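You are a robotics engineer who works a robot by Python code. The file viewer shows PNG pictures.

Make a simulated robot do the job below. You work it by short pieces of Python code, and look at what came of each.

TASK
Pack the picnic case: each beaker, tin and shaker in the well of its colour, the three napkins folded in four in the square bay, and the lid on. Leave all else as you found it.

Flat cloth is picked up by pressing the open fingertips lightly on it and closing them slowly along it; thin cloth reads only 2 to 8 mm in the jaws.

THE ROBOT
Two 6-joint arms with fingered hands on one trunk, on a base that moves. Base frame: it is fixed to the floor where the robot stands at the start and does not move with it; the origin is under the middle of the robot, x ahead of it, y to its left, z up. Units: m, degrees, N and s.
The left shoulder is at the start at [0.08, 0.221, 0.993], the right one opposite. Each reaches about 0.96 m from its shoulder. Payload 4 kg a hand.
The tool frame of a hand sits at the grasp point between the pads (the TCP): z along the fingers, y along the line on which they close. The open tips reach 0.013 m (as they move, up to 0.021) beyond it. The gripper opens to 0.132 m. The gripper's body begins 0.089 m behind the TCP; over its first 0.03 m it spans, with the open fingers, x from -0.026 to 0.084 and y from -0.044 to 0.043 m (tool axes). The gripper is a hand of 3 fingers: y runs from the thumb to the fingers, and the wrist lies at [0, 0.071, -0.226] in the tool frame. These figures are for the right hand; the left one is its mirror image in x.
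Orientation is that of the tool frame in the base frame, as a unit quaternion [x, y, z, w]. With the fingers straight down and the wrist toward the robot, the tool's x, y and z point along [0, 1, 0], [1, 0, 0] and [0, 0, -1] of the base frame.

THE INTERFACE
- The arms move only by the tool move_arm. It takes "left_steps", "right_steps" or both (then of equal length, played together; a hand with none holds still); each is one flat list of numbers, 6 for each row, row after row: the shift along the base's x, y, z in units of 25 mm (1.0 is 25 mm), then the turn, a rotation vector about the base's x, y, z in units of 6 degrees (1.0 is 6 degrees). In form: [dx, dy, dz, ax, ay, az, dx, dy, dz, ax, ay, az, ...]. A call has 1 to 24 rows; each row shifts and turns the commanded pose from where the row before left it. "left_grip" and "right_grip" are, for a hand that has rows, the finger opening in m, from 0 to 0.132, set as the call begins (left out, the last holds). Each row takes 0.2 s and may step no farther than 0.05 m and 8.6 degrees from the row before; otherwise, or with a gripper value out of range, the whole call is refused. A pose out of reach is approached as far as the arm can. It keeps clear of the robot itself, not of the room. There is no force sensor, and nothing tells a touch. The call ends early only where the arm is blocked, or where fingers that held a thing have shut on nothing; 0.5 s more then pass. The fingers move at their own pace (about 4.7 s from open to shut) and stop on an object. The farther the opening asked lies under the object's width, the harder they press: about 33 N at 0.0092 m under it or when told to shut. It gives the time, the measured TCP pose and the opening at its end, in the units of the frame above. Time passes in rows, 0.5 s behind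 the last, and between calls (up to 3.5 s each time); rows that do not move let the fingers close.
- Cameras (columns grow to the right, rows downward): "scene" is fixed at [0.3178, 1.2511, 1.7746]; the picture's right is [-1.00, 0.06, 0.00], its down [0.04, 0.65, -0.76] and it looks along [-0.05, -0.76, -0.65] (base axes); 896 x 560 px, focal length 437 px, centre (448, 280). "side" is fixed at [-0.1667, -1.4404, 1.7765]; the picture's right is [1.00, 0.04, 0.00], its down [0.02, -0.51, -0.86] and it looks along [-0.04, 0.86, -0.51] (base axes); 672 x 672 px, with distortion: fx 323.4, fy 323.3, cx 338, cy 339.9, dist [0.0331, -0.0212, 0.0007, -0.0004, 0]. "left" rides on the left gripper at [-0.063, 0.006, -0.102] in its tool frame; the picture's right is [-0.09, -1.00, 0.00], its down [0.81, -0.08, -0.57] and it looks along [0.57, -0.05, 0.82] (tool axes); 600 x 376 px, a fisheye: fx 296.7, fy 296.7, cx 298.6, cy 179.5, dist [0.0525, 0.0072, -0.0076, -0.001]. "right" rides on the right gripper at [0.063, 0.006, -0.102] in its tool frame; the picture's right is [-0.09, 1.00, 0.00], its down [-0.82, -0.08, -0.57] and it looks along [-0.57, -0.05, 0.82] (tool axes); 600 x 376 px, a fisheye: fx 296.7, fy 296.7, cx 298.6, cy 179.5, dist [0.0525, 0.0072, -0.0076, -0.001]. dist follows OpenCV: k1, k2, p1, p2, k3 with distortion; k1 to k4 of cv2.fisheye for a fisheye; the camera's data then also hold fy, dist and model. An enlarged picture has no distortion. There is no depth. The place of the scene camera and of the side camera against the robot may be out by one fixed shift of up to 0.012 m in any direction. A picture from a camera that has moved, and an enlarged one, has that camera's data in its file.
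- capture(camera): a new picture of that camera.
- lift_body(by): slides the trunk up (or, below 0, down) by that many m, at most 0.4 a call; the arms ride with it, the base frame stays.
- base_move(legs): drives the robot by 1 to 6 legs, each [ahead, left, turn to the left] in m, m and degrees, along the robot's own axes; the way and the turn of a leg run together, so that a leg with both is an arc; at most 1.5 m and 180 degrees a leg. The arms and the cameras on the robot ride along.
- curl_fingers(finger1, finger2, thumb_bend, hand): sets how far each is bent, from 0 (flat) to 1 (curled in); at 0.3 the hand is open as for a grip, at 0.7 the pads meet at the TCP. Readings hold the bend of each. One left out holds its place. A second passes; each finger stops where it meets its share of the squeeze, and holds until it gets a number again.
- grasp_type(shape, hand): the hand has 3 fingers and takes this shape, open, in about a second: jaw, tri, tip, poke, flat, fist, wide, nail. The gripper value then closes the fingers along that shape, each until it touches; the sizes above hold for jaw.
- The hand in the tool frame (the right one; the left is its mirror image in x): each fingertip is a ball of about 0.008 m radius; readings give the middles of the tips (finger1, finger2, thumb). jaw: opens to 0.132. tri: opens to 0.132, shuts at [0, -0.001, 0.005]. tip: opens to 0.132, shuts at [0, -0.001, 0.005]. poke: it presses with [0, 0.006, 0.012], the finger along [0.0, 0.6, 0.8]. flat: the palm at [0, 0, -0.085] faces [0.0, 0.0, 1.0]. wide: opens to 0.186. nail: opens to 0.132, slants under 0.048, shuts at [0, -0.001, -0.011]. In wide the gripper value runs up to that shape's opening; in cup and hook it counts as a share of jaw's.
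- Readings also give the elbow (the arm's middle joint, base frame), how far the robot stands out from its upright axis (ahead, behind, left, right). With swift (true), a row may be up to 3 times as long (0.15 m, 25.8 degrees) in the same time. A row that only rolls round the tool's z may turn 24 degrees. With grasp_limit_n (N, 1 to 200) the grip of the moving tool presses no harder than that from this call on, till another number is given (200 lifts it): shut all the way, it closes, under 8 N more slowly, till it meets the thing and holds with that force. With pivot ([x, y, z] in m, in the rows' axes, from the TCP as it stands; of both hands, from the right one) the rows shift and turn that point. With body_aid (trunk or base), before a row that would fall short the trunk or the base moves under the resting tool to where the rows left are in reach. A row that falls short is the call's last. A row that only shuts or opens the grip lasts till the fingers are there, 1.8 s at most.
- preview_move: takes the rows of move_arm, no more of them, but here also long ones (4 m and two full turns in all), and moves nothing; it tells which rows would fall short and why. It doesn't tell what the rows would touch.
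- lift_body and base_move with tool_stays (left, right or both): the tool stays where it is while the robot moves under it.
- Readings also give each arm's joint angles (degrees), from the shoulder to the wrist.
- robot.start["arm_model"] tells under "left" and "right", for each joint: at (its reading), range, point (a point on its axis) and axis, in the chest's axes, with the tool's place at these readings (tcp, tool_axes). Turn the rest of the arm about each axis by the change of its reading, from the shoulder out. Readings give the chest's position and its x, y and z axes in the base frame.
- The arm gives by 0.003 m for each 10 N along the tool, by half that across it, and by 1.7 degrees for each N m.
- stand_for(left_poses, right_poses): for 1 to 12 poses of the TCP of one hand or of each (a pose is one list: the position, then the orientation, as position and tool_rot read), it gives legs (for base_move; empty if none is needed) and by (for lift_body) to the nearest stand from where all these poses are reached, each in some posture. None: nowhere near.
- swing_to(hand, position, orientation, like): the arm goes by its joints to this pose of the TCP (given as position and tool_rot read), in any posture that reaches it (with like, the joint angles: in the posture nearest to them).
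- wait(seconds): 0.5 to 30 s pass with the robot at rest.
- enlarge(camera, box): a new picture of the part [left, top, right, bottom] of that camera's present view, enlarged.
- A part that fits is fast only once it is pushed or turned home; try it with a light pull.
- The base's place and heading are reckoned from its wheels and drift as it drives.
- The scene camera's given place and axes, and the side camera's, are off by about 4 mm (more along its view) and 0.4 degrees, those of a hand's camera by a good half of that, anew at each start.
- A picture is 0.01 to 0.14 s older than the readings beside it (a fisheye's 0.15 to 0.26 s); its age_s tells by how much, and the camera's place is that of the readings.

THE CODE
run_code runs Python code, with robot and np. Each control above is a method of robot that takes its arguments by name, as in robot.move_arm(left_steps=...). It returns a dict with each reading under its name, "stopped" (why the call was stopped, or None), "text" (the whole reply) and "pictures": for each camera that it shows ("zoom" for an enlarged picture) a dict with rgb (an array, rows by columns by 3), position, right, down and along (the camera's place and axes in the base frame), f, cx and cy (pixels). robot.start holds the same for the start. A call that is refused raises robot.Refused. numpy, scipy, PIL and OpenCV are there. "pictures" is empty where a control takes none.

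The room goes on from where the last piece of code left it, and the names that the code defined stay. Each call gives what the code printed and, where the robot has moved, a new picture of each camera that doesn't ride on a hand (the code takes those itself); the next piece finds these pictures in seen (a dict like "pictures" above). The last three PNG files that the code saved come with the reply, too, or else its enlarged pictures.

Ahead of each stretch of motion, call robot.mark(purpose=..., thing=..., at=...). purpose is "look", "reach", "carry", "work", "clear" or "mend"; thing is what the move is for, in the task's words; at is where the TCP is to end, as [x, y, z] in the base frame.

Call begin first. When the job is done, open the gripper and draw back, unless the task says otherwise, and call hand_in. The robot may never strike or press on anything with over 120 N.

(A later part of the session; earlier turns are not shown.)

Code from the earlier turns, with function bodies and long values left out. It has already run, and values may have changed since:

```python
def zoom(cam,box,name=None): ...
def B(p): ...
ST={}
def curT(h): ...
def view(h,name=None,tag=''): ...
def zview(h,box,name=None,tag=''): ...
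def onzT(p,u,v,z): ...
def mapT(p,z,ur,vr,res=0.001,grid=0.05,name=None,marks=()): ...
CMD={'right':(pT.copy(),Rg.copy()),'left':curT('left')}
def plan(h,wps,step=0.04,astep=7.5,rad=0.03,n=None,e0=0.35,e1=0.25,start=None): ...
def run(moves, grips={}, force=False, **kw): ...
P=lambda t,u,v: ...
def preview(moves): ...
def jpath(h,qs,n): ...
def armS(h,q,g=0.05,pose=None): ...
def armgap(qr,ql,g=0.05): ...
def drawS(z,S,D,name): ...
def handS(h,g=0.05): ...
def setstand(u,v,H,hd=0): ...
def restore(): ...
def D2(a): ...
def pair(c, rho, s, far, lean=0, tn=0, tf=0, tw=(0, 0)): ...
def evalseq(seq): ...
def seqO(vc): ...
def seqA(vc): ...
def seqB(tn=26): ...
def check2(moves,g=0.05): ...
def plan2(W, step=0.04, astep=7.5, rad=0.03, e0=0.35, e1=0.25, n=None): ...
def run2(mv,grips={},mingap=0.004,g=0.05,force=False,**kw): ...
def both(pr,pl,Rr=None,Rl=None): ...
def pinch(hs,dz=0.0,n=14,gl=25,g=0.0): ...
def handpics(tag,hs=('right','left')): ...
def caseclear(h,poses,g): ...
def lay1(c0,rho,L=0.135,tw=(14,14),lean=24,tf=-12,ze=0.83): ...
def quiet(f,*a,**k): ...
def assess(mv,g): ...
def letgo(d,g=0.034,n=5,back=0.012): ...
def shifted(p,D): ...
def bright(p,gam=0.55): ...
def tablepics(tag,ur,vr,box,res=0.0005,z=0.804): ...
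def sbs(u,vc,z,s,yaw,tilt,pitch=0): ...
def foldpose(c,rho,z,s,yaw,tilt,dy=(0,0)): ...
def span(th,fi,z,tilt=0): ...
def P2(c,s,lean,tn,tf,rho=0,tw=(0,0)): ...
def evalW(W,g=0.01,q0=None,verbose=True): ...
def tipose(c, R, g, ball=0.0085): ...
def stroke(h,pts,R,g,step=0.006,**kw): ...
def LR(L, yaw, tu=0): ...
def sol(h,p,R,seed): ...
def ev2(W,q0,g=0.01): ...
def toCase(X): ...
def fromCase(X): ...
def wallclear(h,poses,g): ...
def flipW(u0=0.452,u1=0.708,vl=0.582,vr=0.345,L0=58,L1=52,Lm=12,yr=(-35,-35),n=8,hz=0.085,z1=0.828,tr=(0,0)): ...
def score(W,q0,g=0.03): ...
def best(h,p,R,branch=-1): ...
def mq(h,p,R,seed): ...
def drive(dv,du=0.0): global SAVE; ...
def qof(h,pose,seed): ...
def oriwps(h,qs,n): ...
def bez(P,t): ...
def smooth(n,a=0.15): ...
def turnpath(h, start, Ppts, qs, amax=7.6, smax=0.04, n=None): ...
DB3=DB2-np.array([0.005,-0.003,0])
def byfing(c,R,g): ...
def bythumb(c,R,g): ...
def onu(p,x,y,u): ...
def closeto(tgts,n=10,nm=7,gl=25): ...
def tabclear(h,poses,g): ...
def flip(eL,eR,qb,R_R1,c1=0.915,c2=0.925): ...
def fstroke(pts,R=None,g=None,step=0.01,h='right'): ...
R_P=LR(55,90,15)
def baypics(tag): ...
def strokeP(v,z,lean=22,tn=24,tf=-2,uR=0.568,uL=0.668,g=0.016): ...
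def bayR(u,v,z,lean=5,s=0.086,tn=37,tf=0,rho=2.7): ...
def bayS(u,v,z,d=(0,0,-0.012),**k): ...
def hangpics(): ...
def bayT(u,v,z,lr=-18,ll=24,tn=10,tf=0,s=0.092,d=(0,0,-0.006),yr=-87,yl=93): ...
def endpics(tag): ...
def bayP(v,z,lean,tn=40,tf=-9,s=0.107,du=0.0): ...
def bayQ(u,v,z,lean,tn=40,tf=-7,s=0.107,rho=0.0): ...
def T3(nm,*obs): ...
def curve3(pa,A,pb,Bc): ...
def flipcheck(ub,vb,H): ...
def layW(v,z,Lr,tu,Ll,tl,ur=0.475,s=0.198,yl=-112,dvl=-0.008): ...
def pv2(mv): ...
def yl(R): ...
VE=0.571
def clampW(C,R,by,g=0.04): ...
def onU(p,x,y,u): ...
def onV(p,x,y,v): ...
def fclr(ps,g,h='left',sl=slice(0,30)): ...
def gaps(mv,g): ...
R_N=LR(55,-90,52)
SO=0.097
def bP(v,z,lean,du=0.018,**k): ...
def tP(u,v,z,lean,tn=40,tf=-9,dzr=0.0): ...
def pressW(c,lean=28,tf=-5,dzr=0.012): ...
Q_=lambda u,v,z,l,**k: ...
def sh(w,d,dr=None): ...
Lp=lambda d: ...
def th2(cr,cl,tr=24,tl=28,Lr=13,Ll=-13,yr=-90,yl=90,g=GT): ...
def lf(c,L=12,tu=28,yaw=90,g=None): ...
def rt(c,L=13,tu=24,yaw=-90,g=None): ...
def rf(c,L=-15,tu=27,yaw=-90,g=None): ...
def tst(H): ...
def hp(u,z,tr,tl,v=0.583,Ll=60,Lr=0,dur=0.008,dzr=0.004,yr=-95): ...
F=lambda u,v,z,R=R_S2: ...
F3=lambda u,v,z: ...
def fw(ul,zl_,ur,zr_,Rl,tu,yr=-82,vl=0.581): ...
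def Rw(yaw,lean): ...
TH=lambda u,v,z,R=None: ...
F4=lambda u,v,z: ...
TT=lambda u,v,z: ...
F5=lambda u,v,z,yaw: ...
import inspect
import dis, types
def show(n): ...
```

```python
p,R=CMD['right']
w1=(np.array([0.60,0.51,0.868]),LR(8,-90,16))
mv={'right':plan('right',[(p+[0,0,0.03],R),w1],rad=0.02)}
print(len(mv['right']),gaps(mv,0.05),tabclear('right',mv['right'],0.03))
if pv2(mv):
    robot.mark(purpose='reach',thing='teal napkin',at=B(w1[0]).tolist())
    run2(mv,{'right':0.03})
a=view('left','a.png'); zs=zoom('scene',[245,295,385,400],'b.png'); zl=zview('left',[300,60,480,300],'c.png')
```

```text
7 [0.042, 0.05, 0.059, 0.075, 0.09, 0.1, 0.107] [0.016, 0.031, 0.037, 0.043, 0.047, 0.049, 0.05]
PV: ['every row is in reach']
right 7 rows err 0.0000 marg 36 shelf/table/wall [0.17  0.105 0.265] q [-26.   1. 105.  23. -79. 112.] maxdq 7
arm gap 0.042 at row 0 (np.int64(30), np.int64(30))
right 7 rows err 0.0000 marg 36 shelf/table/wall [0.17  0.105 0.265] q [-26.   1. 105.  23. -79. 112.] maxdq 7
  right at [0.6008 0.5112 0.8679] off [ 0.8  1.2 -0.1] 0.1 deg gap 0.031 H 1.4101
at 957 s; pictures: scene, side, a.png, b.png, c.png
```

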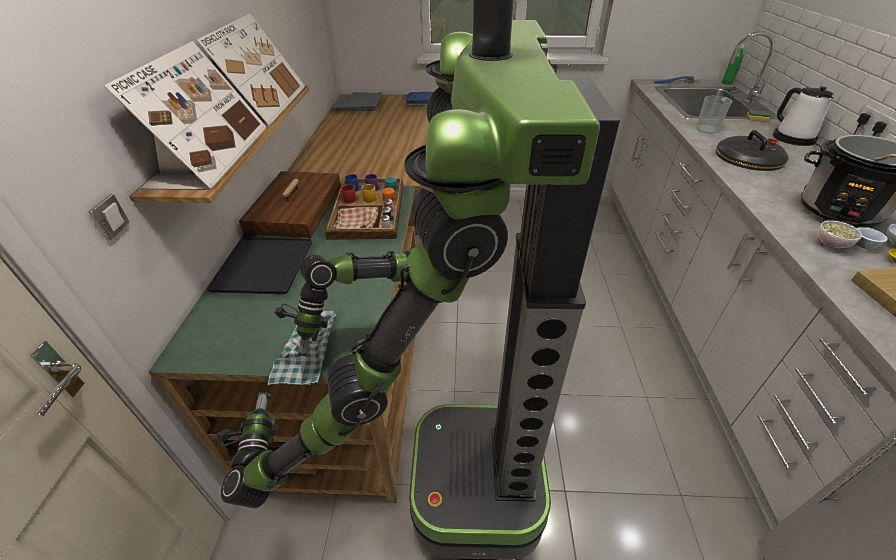

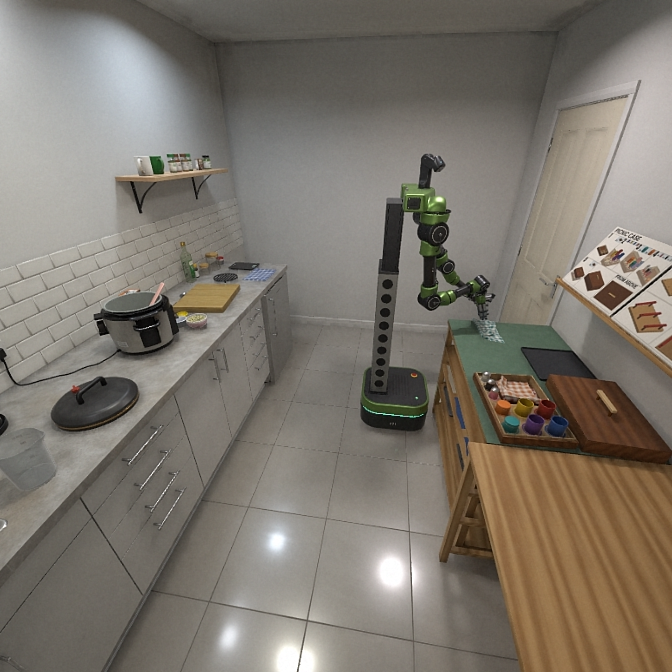

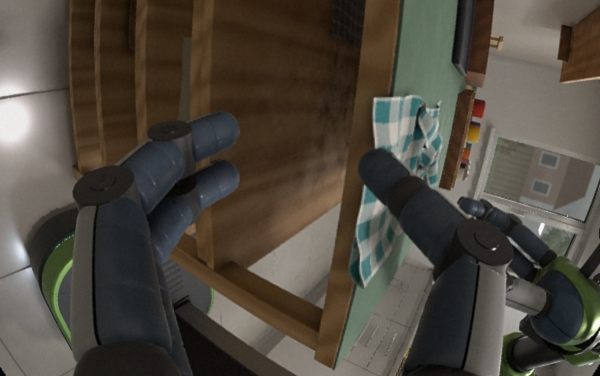

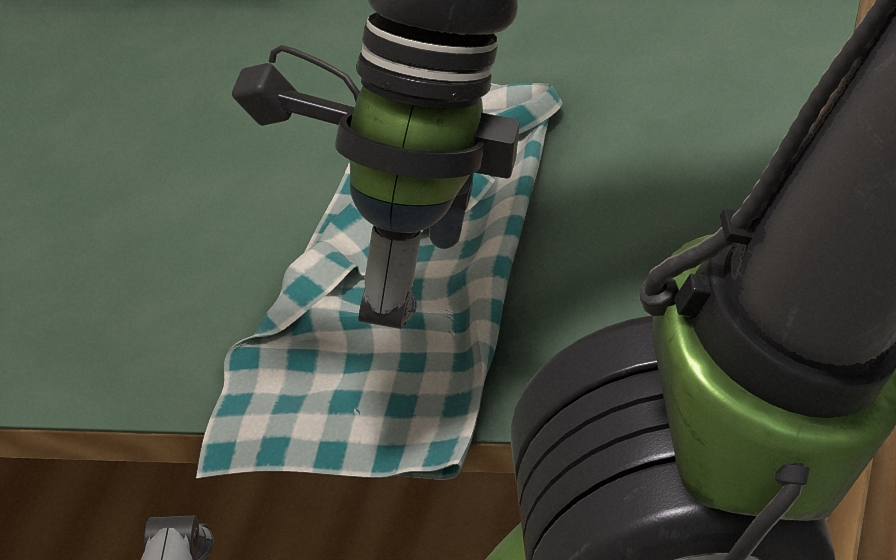

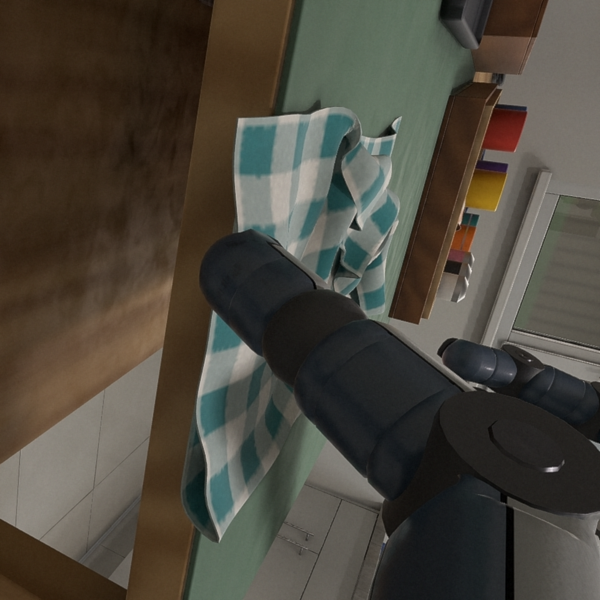

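```python
zl2=zview('left',[350,80,450,180],'a.png'); zs2=zoom('scene',[262,345,332,395],'b.png')
T3('topcorner',(zl,238,118),(zs,197,477))
T3('fold end',(zl,218,542),(zs,459,470))
print(onzT(zs,197,477,0.80), onzT(zs,459,470,0.81))
mapT(shifted(zs,DB3),0.802,(0.52,0.76),(0.42,0.64),res=0.0004,grid=0.02,name='c.png')
```

```text
topcorner [0.6991 0.5895 0.7929] [0.0011, 0.0011]
fold end [0.5608 0.5925 0.8121] [0.0017, 0.0017]
[0.6942 0.5952 0.8   ] [0.5603 0.5928 0.81  ]
at 957 s; pictures: a.png, b.png, c.png
```

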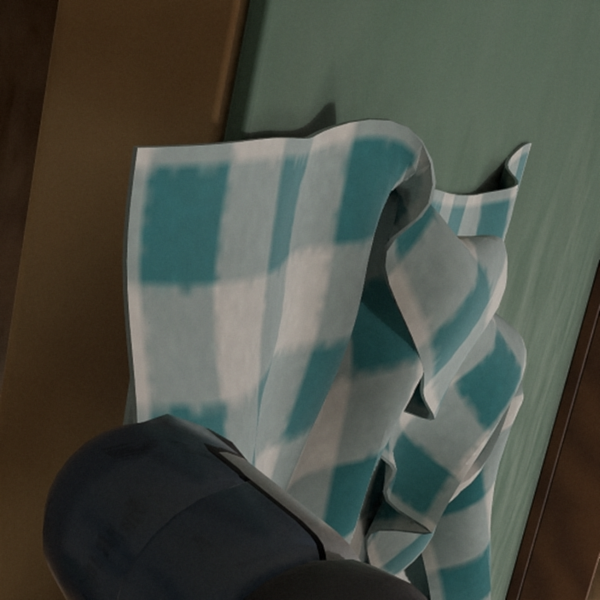

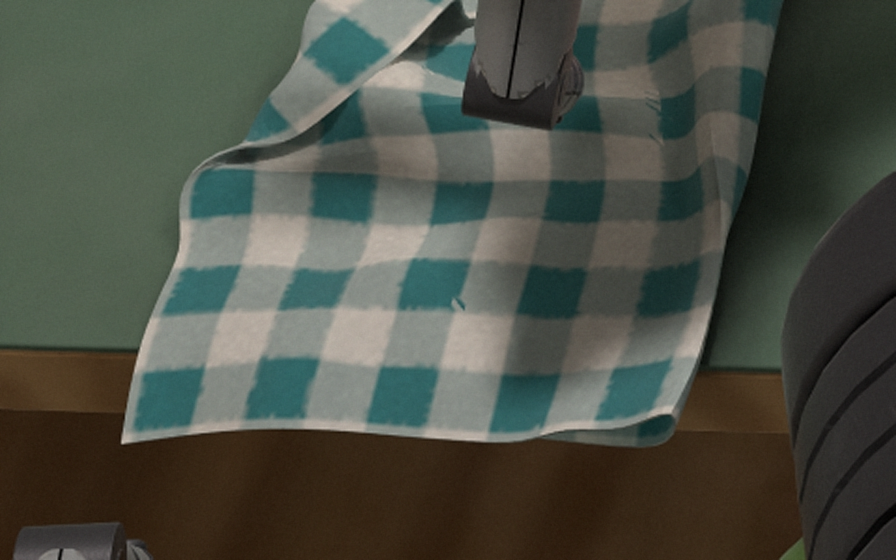

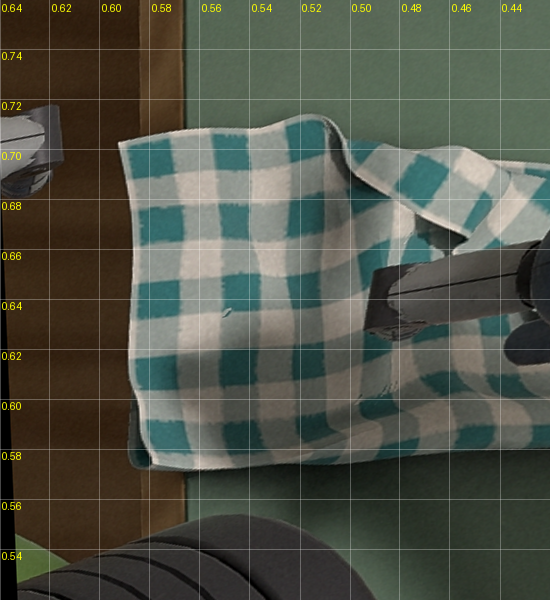

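```python
ar=view('right','a.png'); print(DB3)
for nm,(x,y) in (('corner',(238,118)),('fold',(218,542))):
    for v in (0.588,0.592,0.596): print(nm,v,onV(zl,x,y,v))
print(onzT(zl,283,0,0.80),onzT(zl,193,550,0.80))
```

```text
[-0.0095  0.004   0.    ]
corner 0.588 [0.7    0.588  0.7931]
corner 0.592 [0.7002 0.592  0.7945]
corner 0.596 [0.7004 0.596  0.7958]
fold 0.588 [0.5588 0.588  0.8123]
fold 0.592 [0.5621 0.592  0.8132]
fold 0.596 [0.5654 0.596  0.8142]
[0.7309 0.589  0.8   ] [0.5376 0.5729 0.8   ]
at 957 s; pictures: a.png
```

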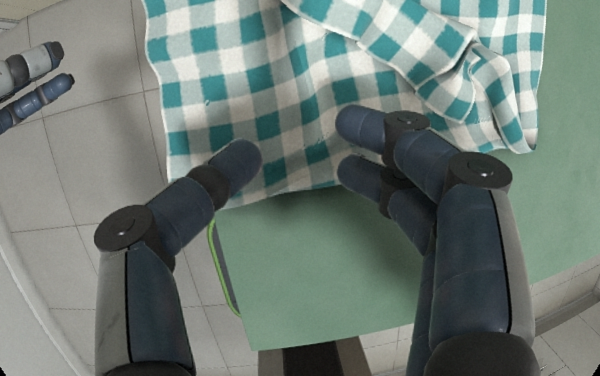

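```python
cL=np.array([0.6865,0.5828,0.7965])
W=[byfing([0.684,0.615,0.768],R_P,0.05),byfing(cL+[0,0.0005,-0.022],R_P,0.05),byfing(cL,R_P,0.05)]
mv={'left':plan('left',W,rad=0.012,step=0.025)}
print(len(mv['left']),gaps(mv,0.05),tabclear('left',mv['left'],0.05))
if pv2(mv):
    robot.mark(purpose='reach',thing='teal napkin',at=B(W[-1][0]).tolist())
    run2(mv,{'left':0.05})
a=view('left','a.png'); zs=zoom('scene',[250,345,320,400],'b.png'); zl=zview('left',[170,60,370,260],'c.png')
```

```text
8 [0.1, 0.09, 0.077, 0.066, 0.057, 0.054, 0.054, 0.055] [0.063, 0.047, 0.028, 0.014, 0.013, 0.0, -0.001, -0.002]
PV: ['every row is in reach']
left 8 rows err 0.0000 marg 15 shelf/table/wall [0.444 0.073 0.288] q [  5.  16.  51.  97. -88.  58.] maxdq 4
arm gap 0.054 at row 5 (np.int64(34), np.int64(39))
left 8 rows err 0.0000 marg 15 shelf/table/wall [0.444 0.073 0.288] q [  5.  16.  51.  97. -88.  58.] maxdq 4
  left at [0.6851 0.5665 0.8264] off [-0.1 -1.  -0.3] 0.3 deg gap 0.0506 H 1.4101
at 959 s; pictures: scene, side, a.png, b.png, c.png
```

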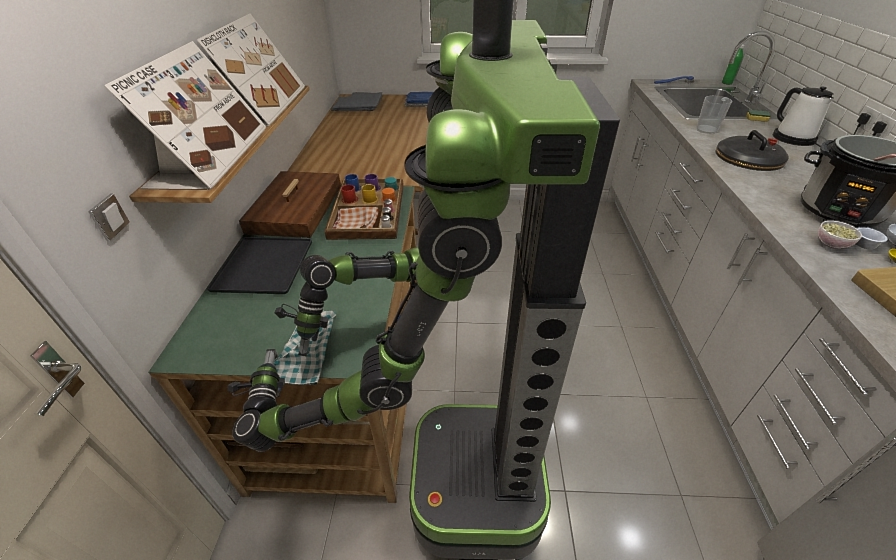

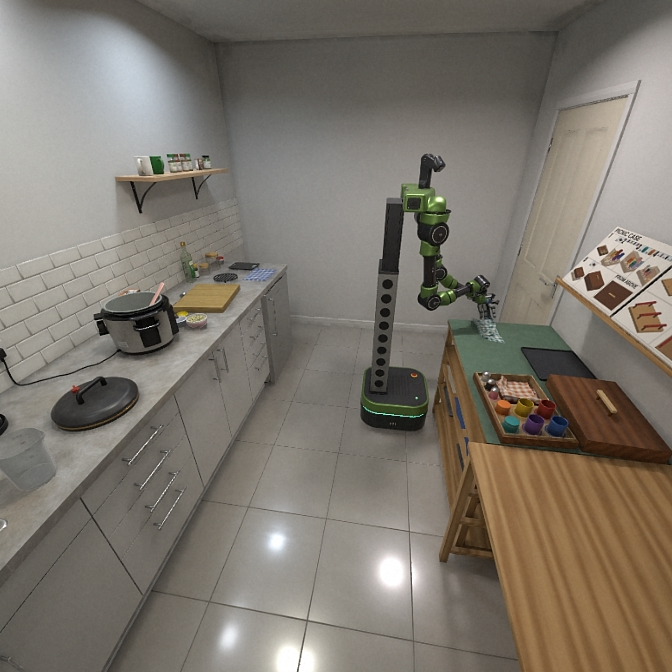

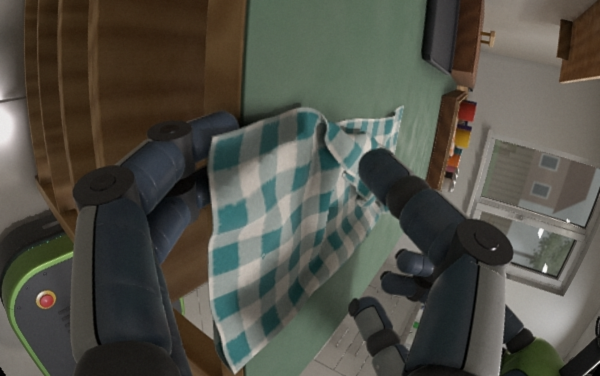

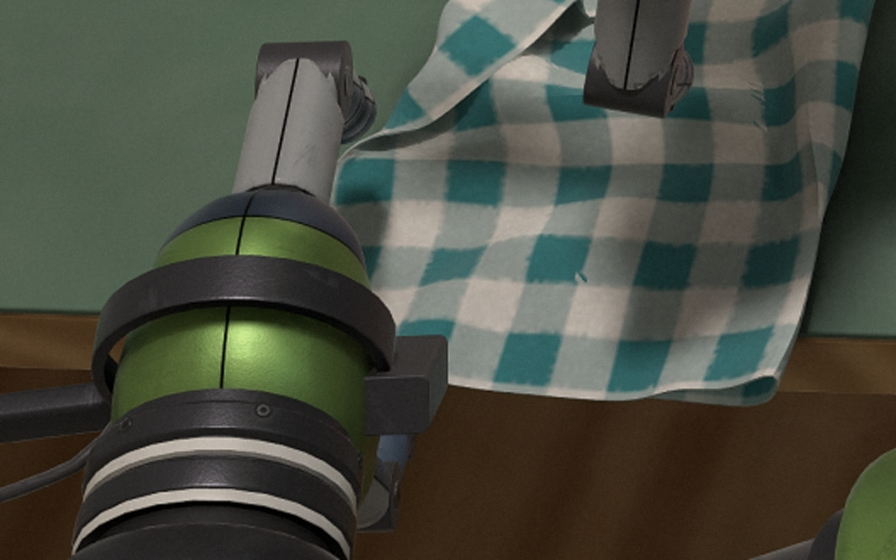

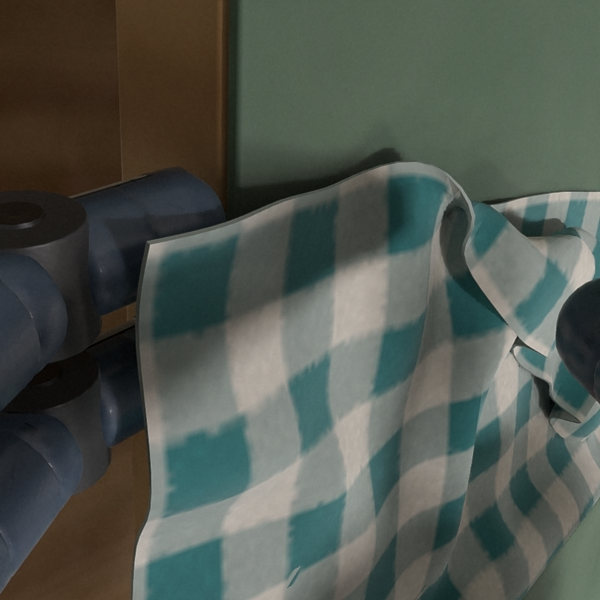

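```python
robot.mark(purpose='reach',thing='teal napkin',at=B(byfing(cL,R_P,0.0)[0]).tolist())
closeto({'left':byfing(cL,R_P,0.0)},n=12,nm=8)
a=view('left','a.png'); zs=zoom('scene',[250,345,320,400],'b.png'); zl=zview('left',[210,60,410,260],'c.png')
```

```text
left 12 rows err 0.0001 marg 25 shelf/table/wall [0.446 0.081 0.288] q [  7.  20.  42.  96. -90.  53.] maxdq 1
  left at [0.6855 0.5808 0.8078] off [ 0.3 -1.   1.6] 0.4 deg gap 0.0011 H 1.4102
left [[-0.0118, 0.006, 0.0064], [0.0119, 0.0159, 0.0022], [-0.0005, -0.0005, 0.0017]]
at 962 s; pictures: scene, side, a.png, b.png, c.png
```

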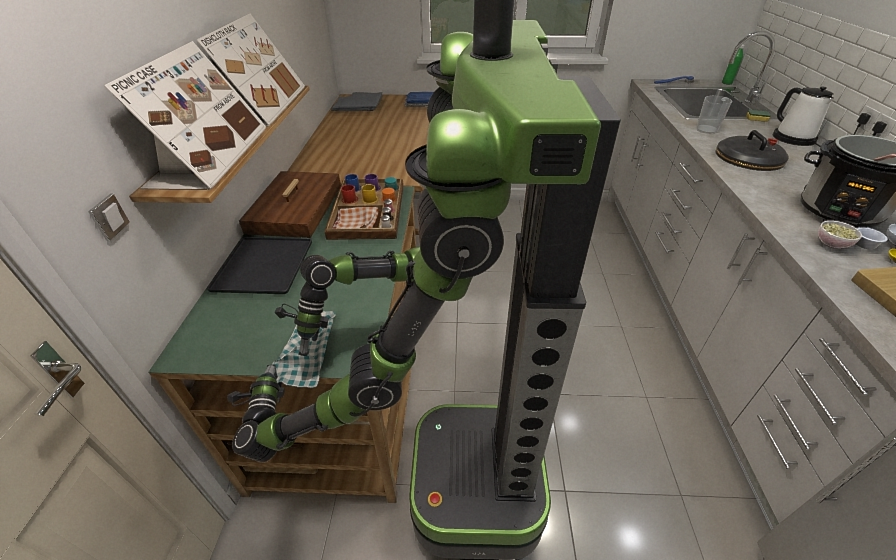

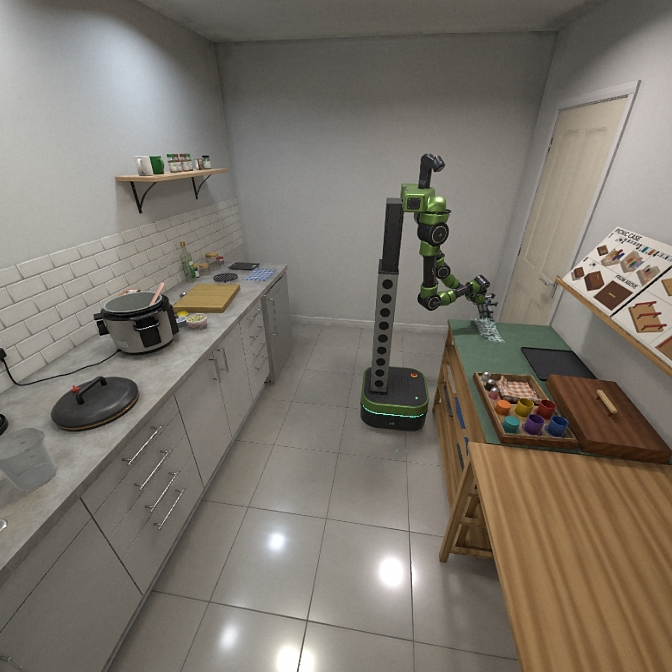

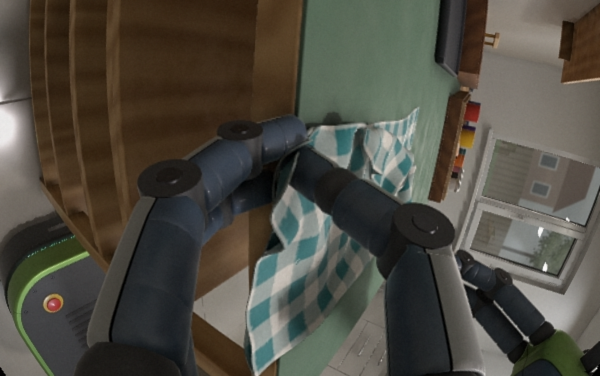

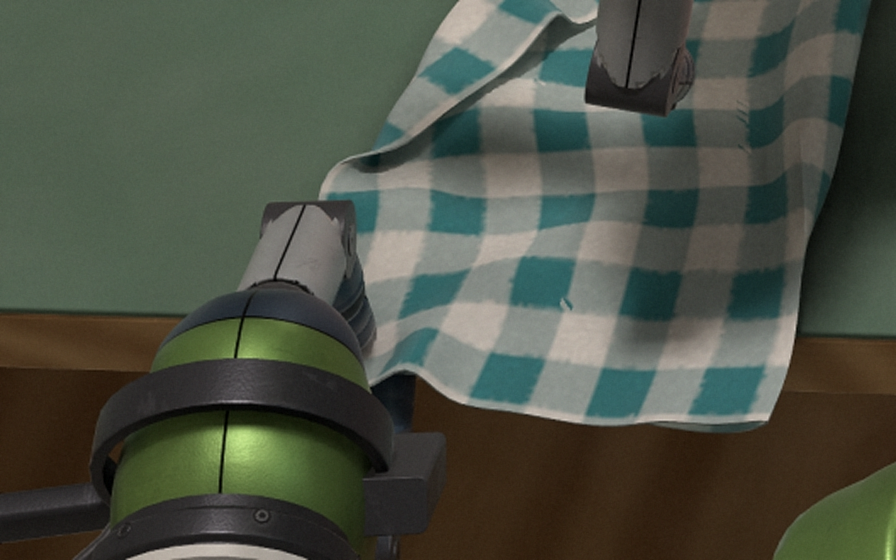

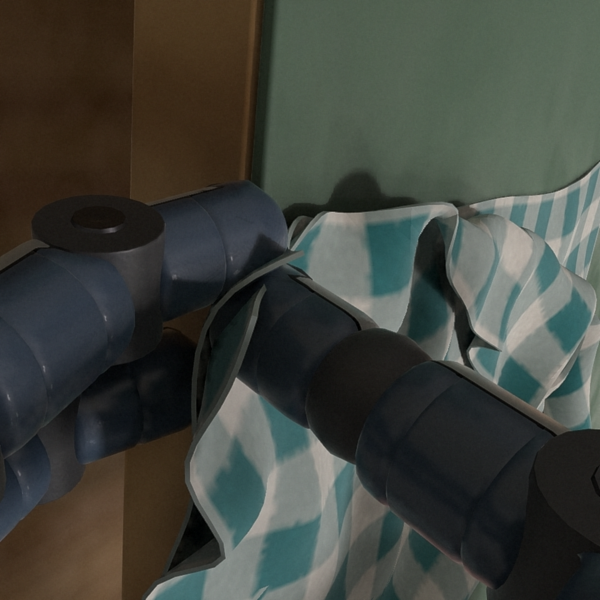

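```python
p,R=CMD['left']
robot.mark(purpose='reach',thing='teal napkin',at=B(p+[0,0.005,0.002]).tolist())
run({'left':[(p+np.array([0,0.005,0.002])*k,R) for k in (0.4,0.8,1,1)]},force=True)
print(ST['left_fingertips'])
a=view('left','a.png'); zs=zoom('scene',[262,345,332,400],'b.png'); zl=zview('left',[230,90,370,230],'c.png')
ar=view('right')
```

```text
left 4 rows err 0.0000 marg 24 shelf/table/wall [0.467 0.084 0.288] q [  8.  20.  42.  96. -91.  53.] maxdq 0
  left at [0.6858 0.5854 0.8081] off [ 0.6 -1.5 -0.1] 0.2 deg gap 0.0002 H 1.4101
[[-0.0118, 0.006, 0.0064], [0.0116, 0.0143, 0.0012], [-0.0003, -0.0002, 0.0023]]
at 963 s; pictures: scene, side, a.png, b.png, c.png
```

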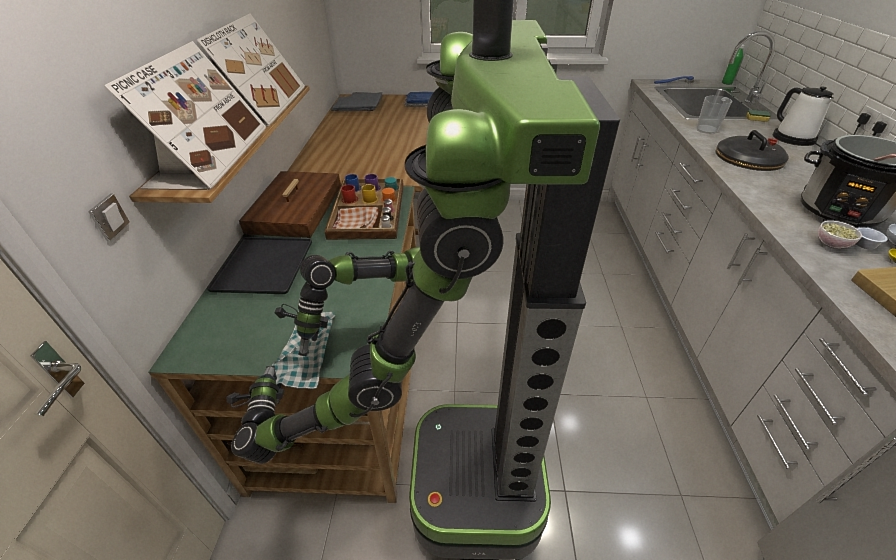

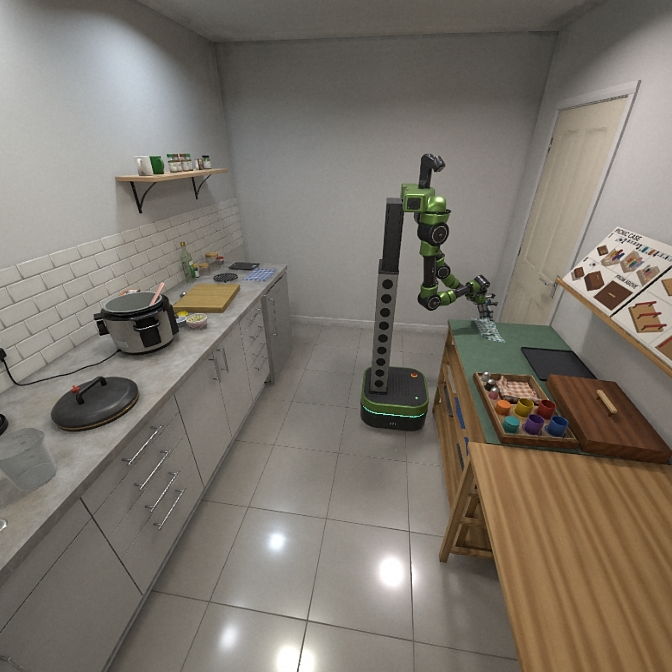

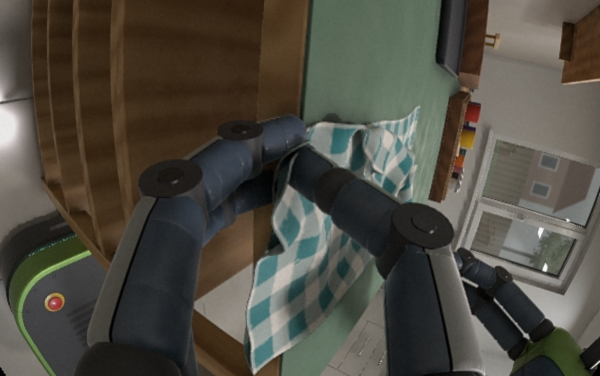

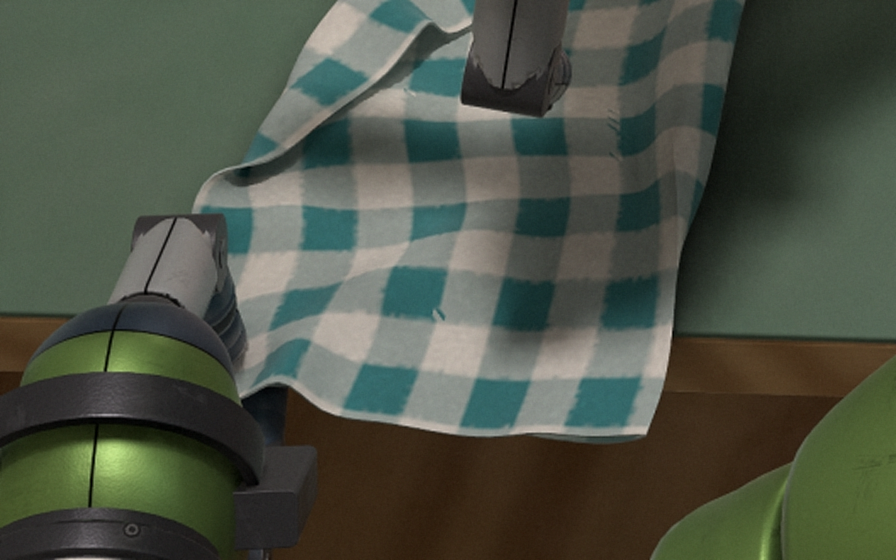

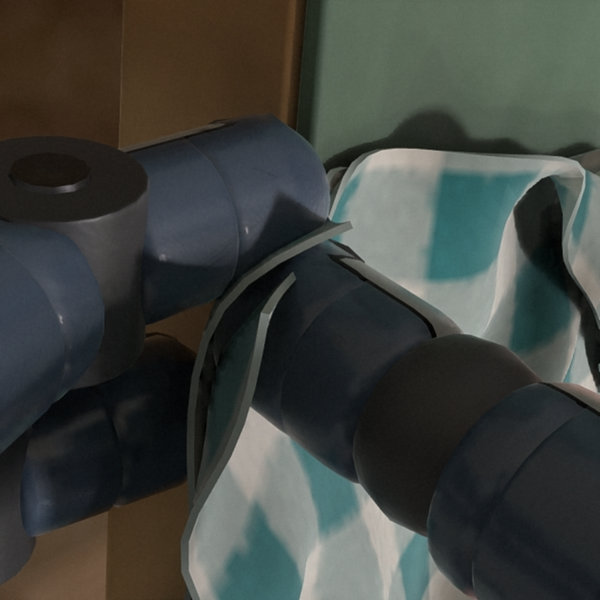

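```python
zl=zview('left',[220,270,330,376],'a.png'); zr=zview('right',[100,100,280,260],'b.png')
for z in (0.80,0.805,0.81): print(z,onzT(shifted(zs,DB3),648,436,z),onzT(zs,648,436,z))
mapT(shifted(zs,DB3),0.803,(0.52,0.76),(0.46,0.64),res=0.0004,grid=0.02,name='c.png')
```

```text
0.8 [0.5708 0.5966 0.8   ] [0.5613 0.6006 0.8   ]
0.805 [0.5689 0.6    0.805 ] [0.5594 0.604  0.805 ]
0.81 [0.567  0.6035 0.81  ] [0.5575 0.6075 0.81  ]
at 963 s; pictures: a.png, b.png, c.png
```

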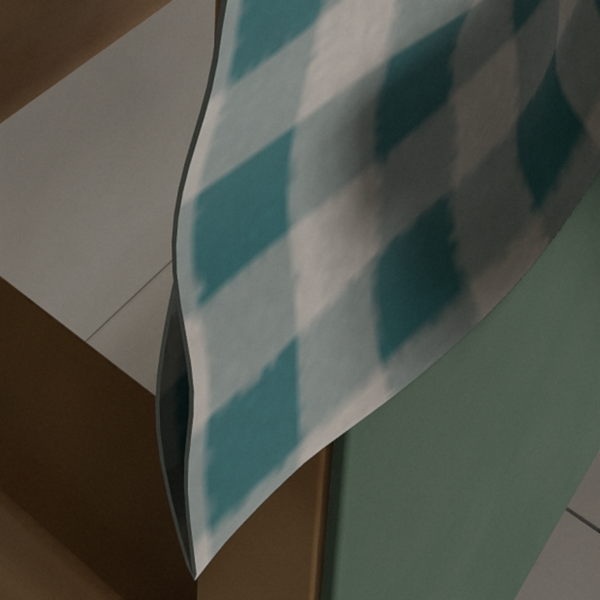

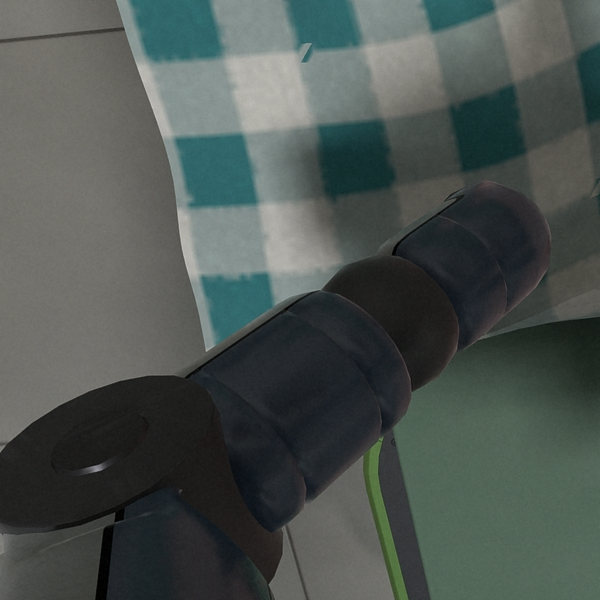

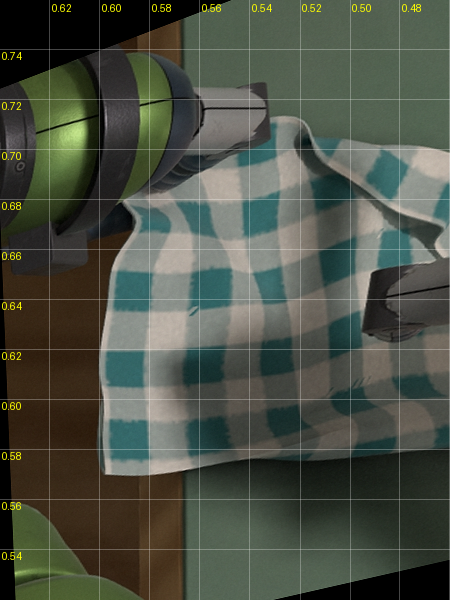

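```python
T3('fold end L/R',(zl,196,578),(zr,206,352)); T3('fold end L/S',(zl,196,578),(zs,648,436))
print(onzT(zl,330,445,0.80),onzT(zl,322,598,0.80),onzT(zr,383,440,0.80),onzT(zr,428,598,0.8))
def clampR(CN):
    return [(np.array([0.552,0.583,0.848]),LR(23,-90,44))]+[byfing(CN+d,R_N,0.05) for d in ([-0.035,0.036,-0.004],[-0.02,0.028,-0.02],[0,0,-0.019],[0,0,0])]
print(R_N[:,1])
```

```text
fold end L/R [0.571  0.6072 0.8054] [0.0022, 0.0022]
fold end L/S [0.56   0.6033 0.8028] [0.0006, 0.0006]
[0.5469 0.5735 0.8   ] [0.5131 0.5719 0.8   ] [0.5432 0.5738 0.8   ] [0.497  0.5713 0.8   ]
[ 0.     -0.5736  0.8192]
at 963 s; pictures: none, as the robot has not moved
```

```python
CN=np.array([0.584,0.5915,0.7975])
W=[(np.array([0.550,0.587,0.850]),LR(23,-90,44))]+[bythumb(CN+d,R_N,0.05) for d in ([-0.037,0.034,-0.004],[-0.02,0.026,-0.021],[0,0,-0.019],[0,0,0])]
mv={'right':plan('right',W,rad=0.012,step=0.03)}
print(len(mv['right']),gaps(mv,0.05),tabclear('right',mv['right'],0.05))
for p,R in mv['right']: print((p+R@[0,-0.0335,0.004]).round(3),(p+R@[0,0.0335,0.005]).round(3))
pv2(mv)
```

```text
14 [0.063, 0.07, 0.063, 0.062, 0.06, 0.042, 0.028, 0.021, 0.014, 0.006, 0.023, 0.036, 0.038, 0.033] [0.046, 0.041, 0.036, 0.037, 0.042, 0.04, 0.038, 0.036, 0.034, 0.032, 0.016, 0.015, 0.009, 0.009]
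[0.596 0.55  0.857] [0.597 0.484 0.867]
[0.588 0.563 0.853] [0.589 0.497 0.866]
[0.577 0.579 0.847] [0.578 0.515 0.864]
[0.566 0.596 0.841] [0.568 0.532 0.862]
[0.556 0.611 0.836] [0.557 0.549 0.86 ]
[0.552 0.618 0.828] [0.553 0.558 0.858]
[0.55  0.621 0.819] [0.552 0.565 0.856]
[0.549 0.623 0.81 ] [0.551 0.572 0.854]
[0.548 0.624 0.802] [0.55  0.579 0.851]
[0.55  0.623 0.794] [0.55  0.584 0.848]
[0.567 0.613 0.777] [0.568 0.574 0.832]
[0.58  0.597 0.779] [0.581 0.558 0.833]
[0.584 0.592 0.789] [0.585 0.553 0.843]
[0.584 0.592 0.798] [0.585 0.553 0.852]
PV: ['every row is in reach']
at 963 s; pictures: scene, side
```

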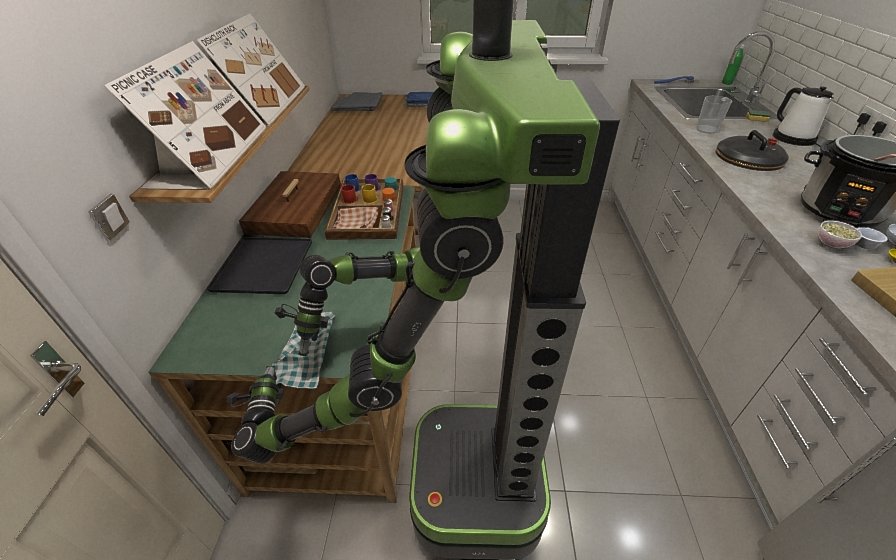

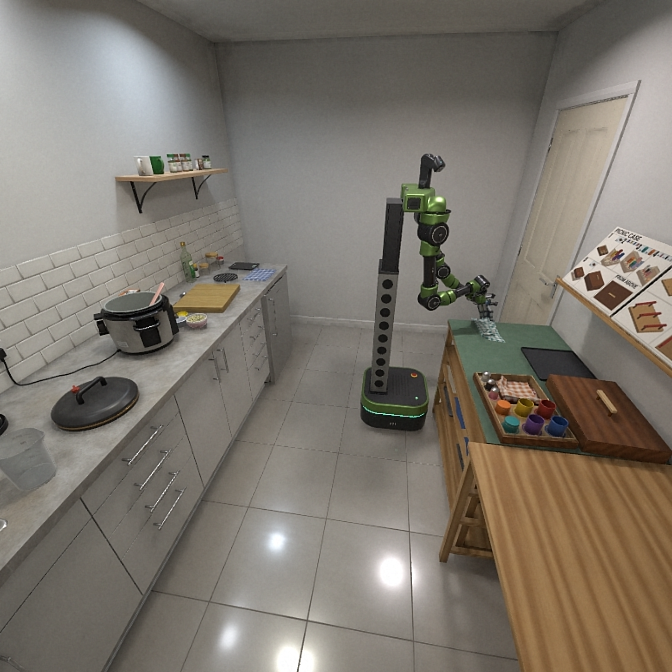

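```python
W=[(np.array([0.548,0.578,0.850]),LR(23,-90,44))]+[bythumb(CN+d,R_N,0.05) for d in ([-0.039,0.020,-0.004],[-0.026,0.014,-0.021],[0,0,-0.020],[0,0,0])]
mv={'right':plan('right',W,rad=0.012,step=0.03)}
gp=gaps(mv,0.05); print(len(mv['right']),gp,tabclear('right',mv['right'],0.05))
for p,R in mv['right']: print((p+R@[0,-0.0335,0.004]).round(3),(p+R@[0,0.0335,0.005]).round(3))
if pv2(mv) and min(gp)>0.012:
    robot.mark(purpose='reach',thing='teal napkin',at=B(W[-1][0]).tolist())
    run2(mv,{'right':0.05})
    a=view('right','a.png'); al=view('left','b.png'); zs=zoom('scene',[262,345,332,400],'c.png')
```

```text
13 [0.064, 0.071, 0.067, 0.067, 0.063, 0.044, 0.033, 0.029, 0.021, 0.028, 0.038, 0.038, 0.033] [0.045, 0.041, 0.035, 0.034, 0.036, 0.034, 0.031, 0.029, 0.028, 0.018, 0.013, 0.009, 0.009]
[0.595 0.55  0.857] [0.596 0.484 0.867]
[0.586 0.562 0.852] [0.587 0.497 0.865]
[0.574 0.578 0.846] [0.575 0.513 0.863]
[0.562 0.593 0.84 ] [0.563 0.53  0.862]
[0.553 0.605 0.834] [0.554 0.543 0.859]
[0.549 0.609 0.824] [0.551 0.551 0.857]
[0.548 0.61  0.815] [0.549 0.557 0.855]
[0.547 0.611 0.806] [0.548 0.563 0.852]
[0.547 0.61  0.797] [0.548 0.568 0.85 ]
[0.557 0.606 0.78 ] [0.558 0.567 0.834]
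[0.577 0.595 0.778] [0.578 0.556 0.832]
[0.584 0.592 0.788] [0.585 0.553 0.843]
[0.584 0.592 0.798] [0.585 0.553 0.852]
PV: ['every row is in reach']
right 13 rows err 0.0001 marg 39 shelf/table/wall [0.303 0.038 0.388] q [-59.   6.  78. -35. -68. 119.] maxdq 10
arm gap 0.021 at row 8 (np.int64(70), np.int64(81))
right 13 rows err 0.0001 marg 39 shelf/table/wall [0.303 0.038 0.388] q [-59.   6.  78. -35. -68. 119.] maxdq 10
  right at [0.5809 0.5753 0.8258] off [ 0.   1.  -0.6] 0.2 deg gap 0.0495 H 1.4101
at 967 s; pictures: scene, side, a.png, b.png, c.png
```

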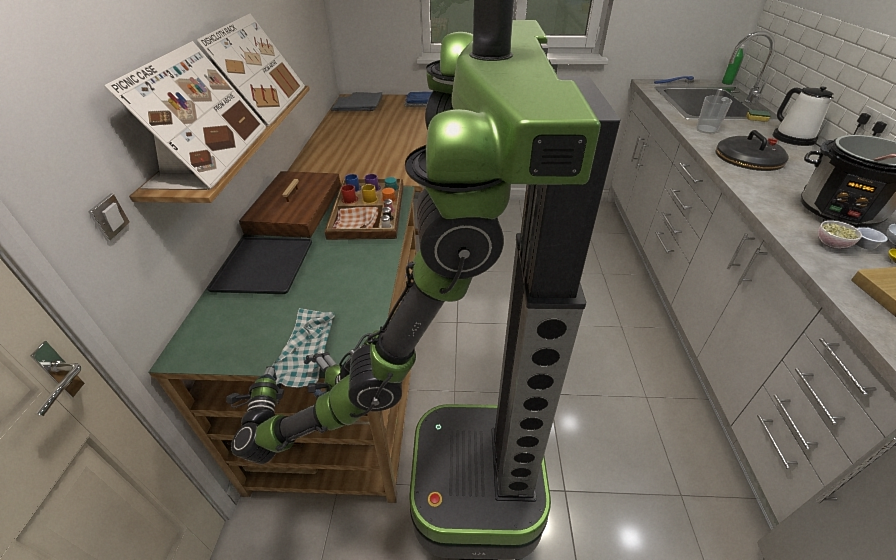

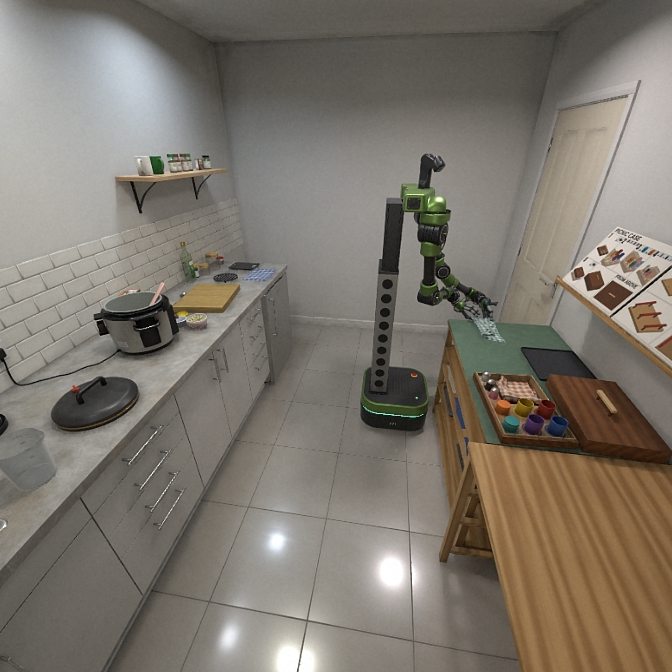

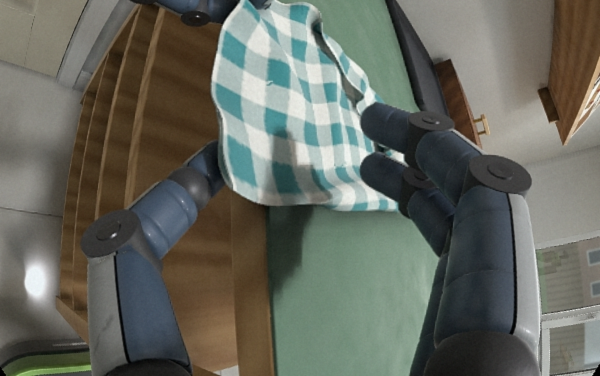

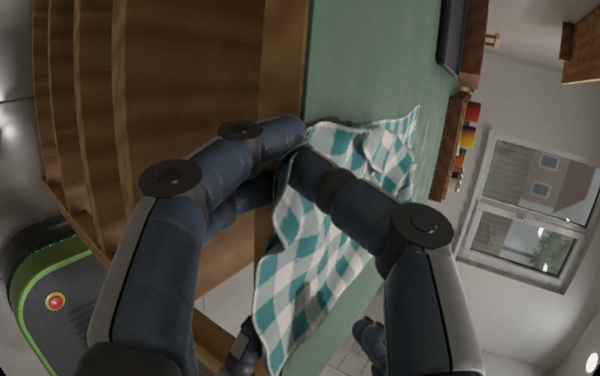

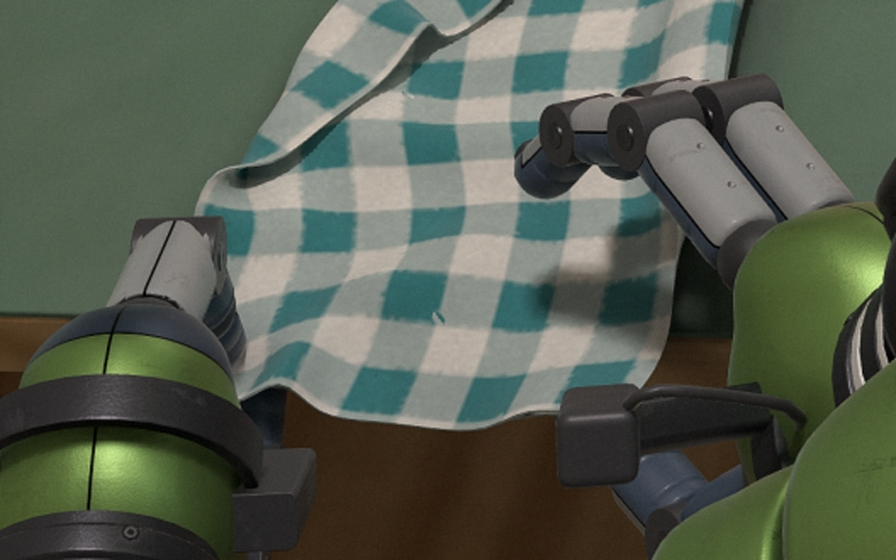

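```python
t=bythumb(CN,R_N,0.0)
robot.mark(purpose='reach',thing='teal napkin',at=B(t[0]).tolist())
closeto({'right':t},n=12,nm=8)
a=view('right','a.png'); zr=zview('right',[210,70,390,250],'b.png'); zs=zoom('scene',[255,300,375,400],'c.png')
print(np.linalg.norm(CMD['left'][0]-CMD['right'][0]))
```

```text
right 12 rows err 0.0000 marg 47 shelf/table/wall [0.517 0.046 0.472] q [-60.   8.  71. -36. -65. 123.] maxdq 1
  right at [0.5809 0.5895 0.8065] off [0.  0.9 0.6] 0.2 deg gap 0.0 H 1.4102
right [[0.0118, 0.0088, 0.0057], [-0.012, 0.0116, 0.0079], [0.0, -0.0064, 0.0055]]
0.1043994308711237
at 969 s; pictures: scene, side, a.png, b.png, c.png
```

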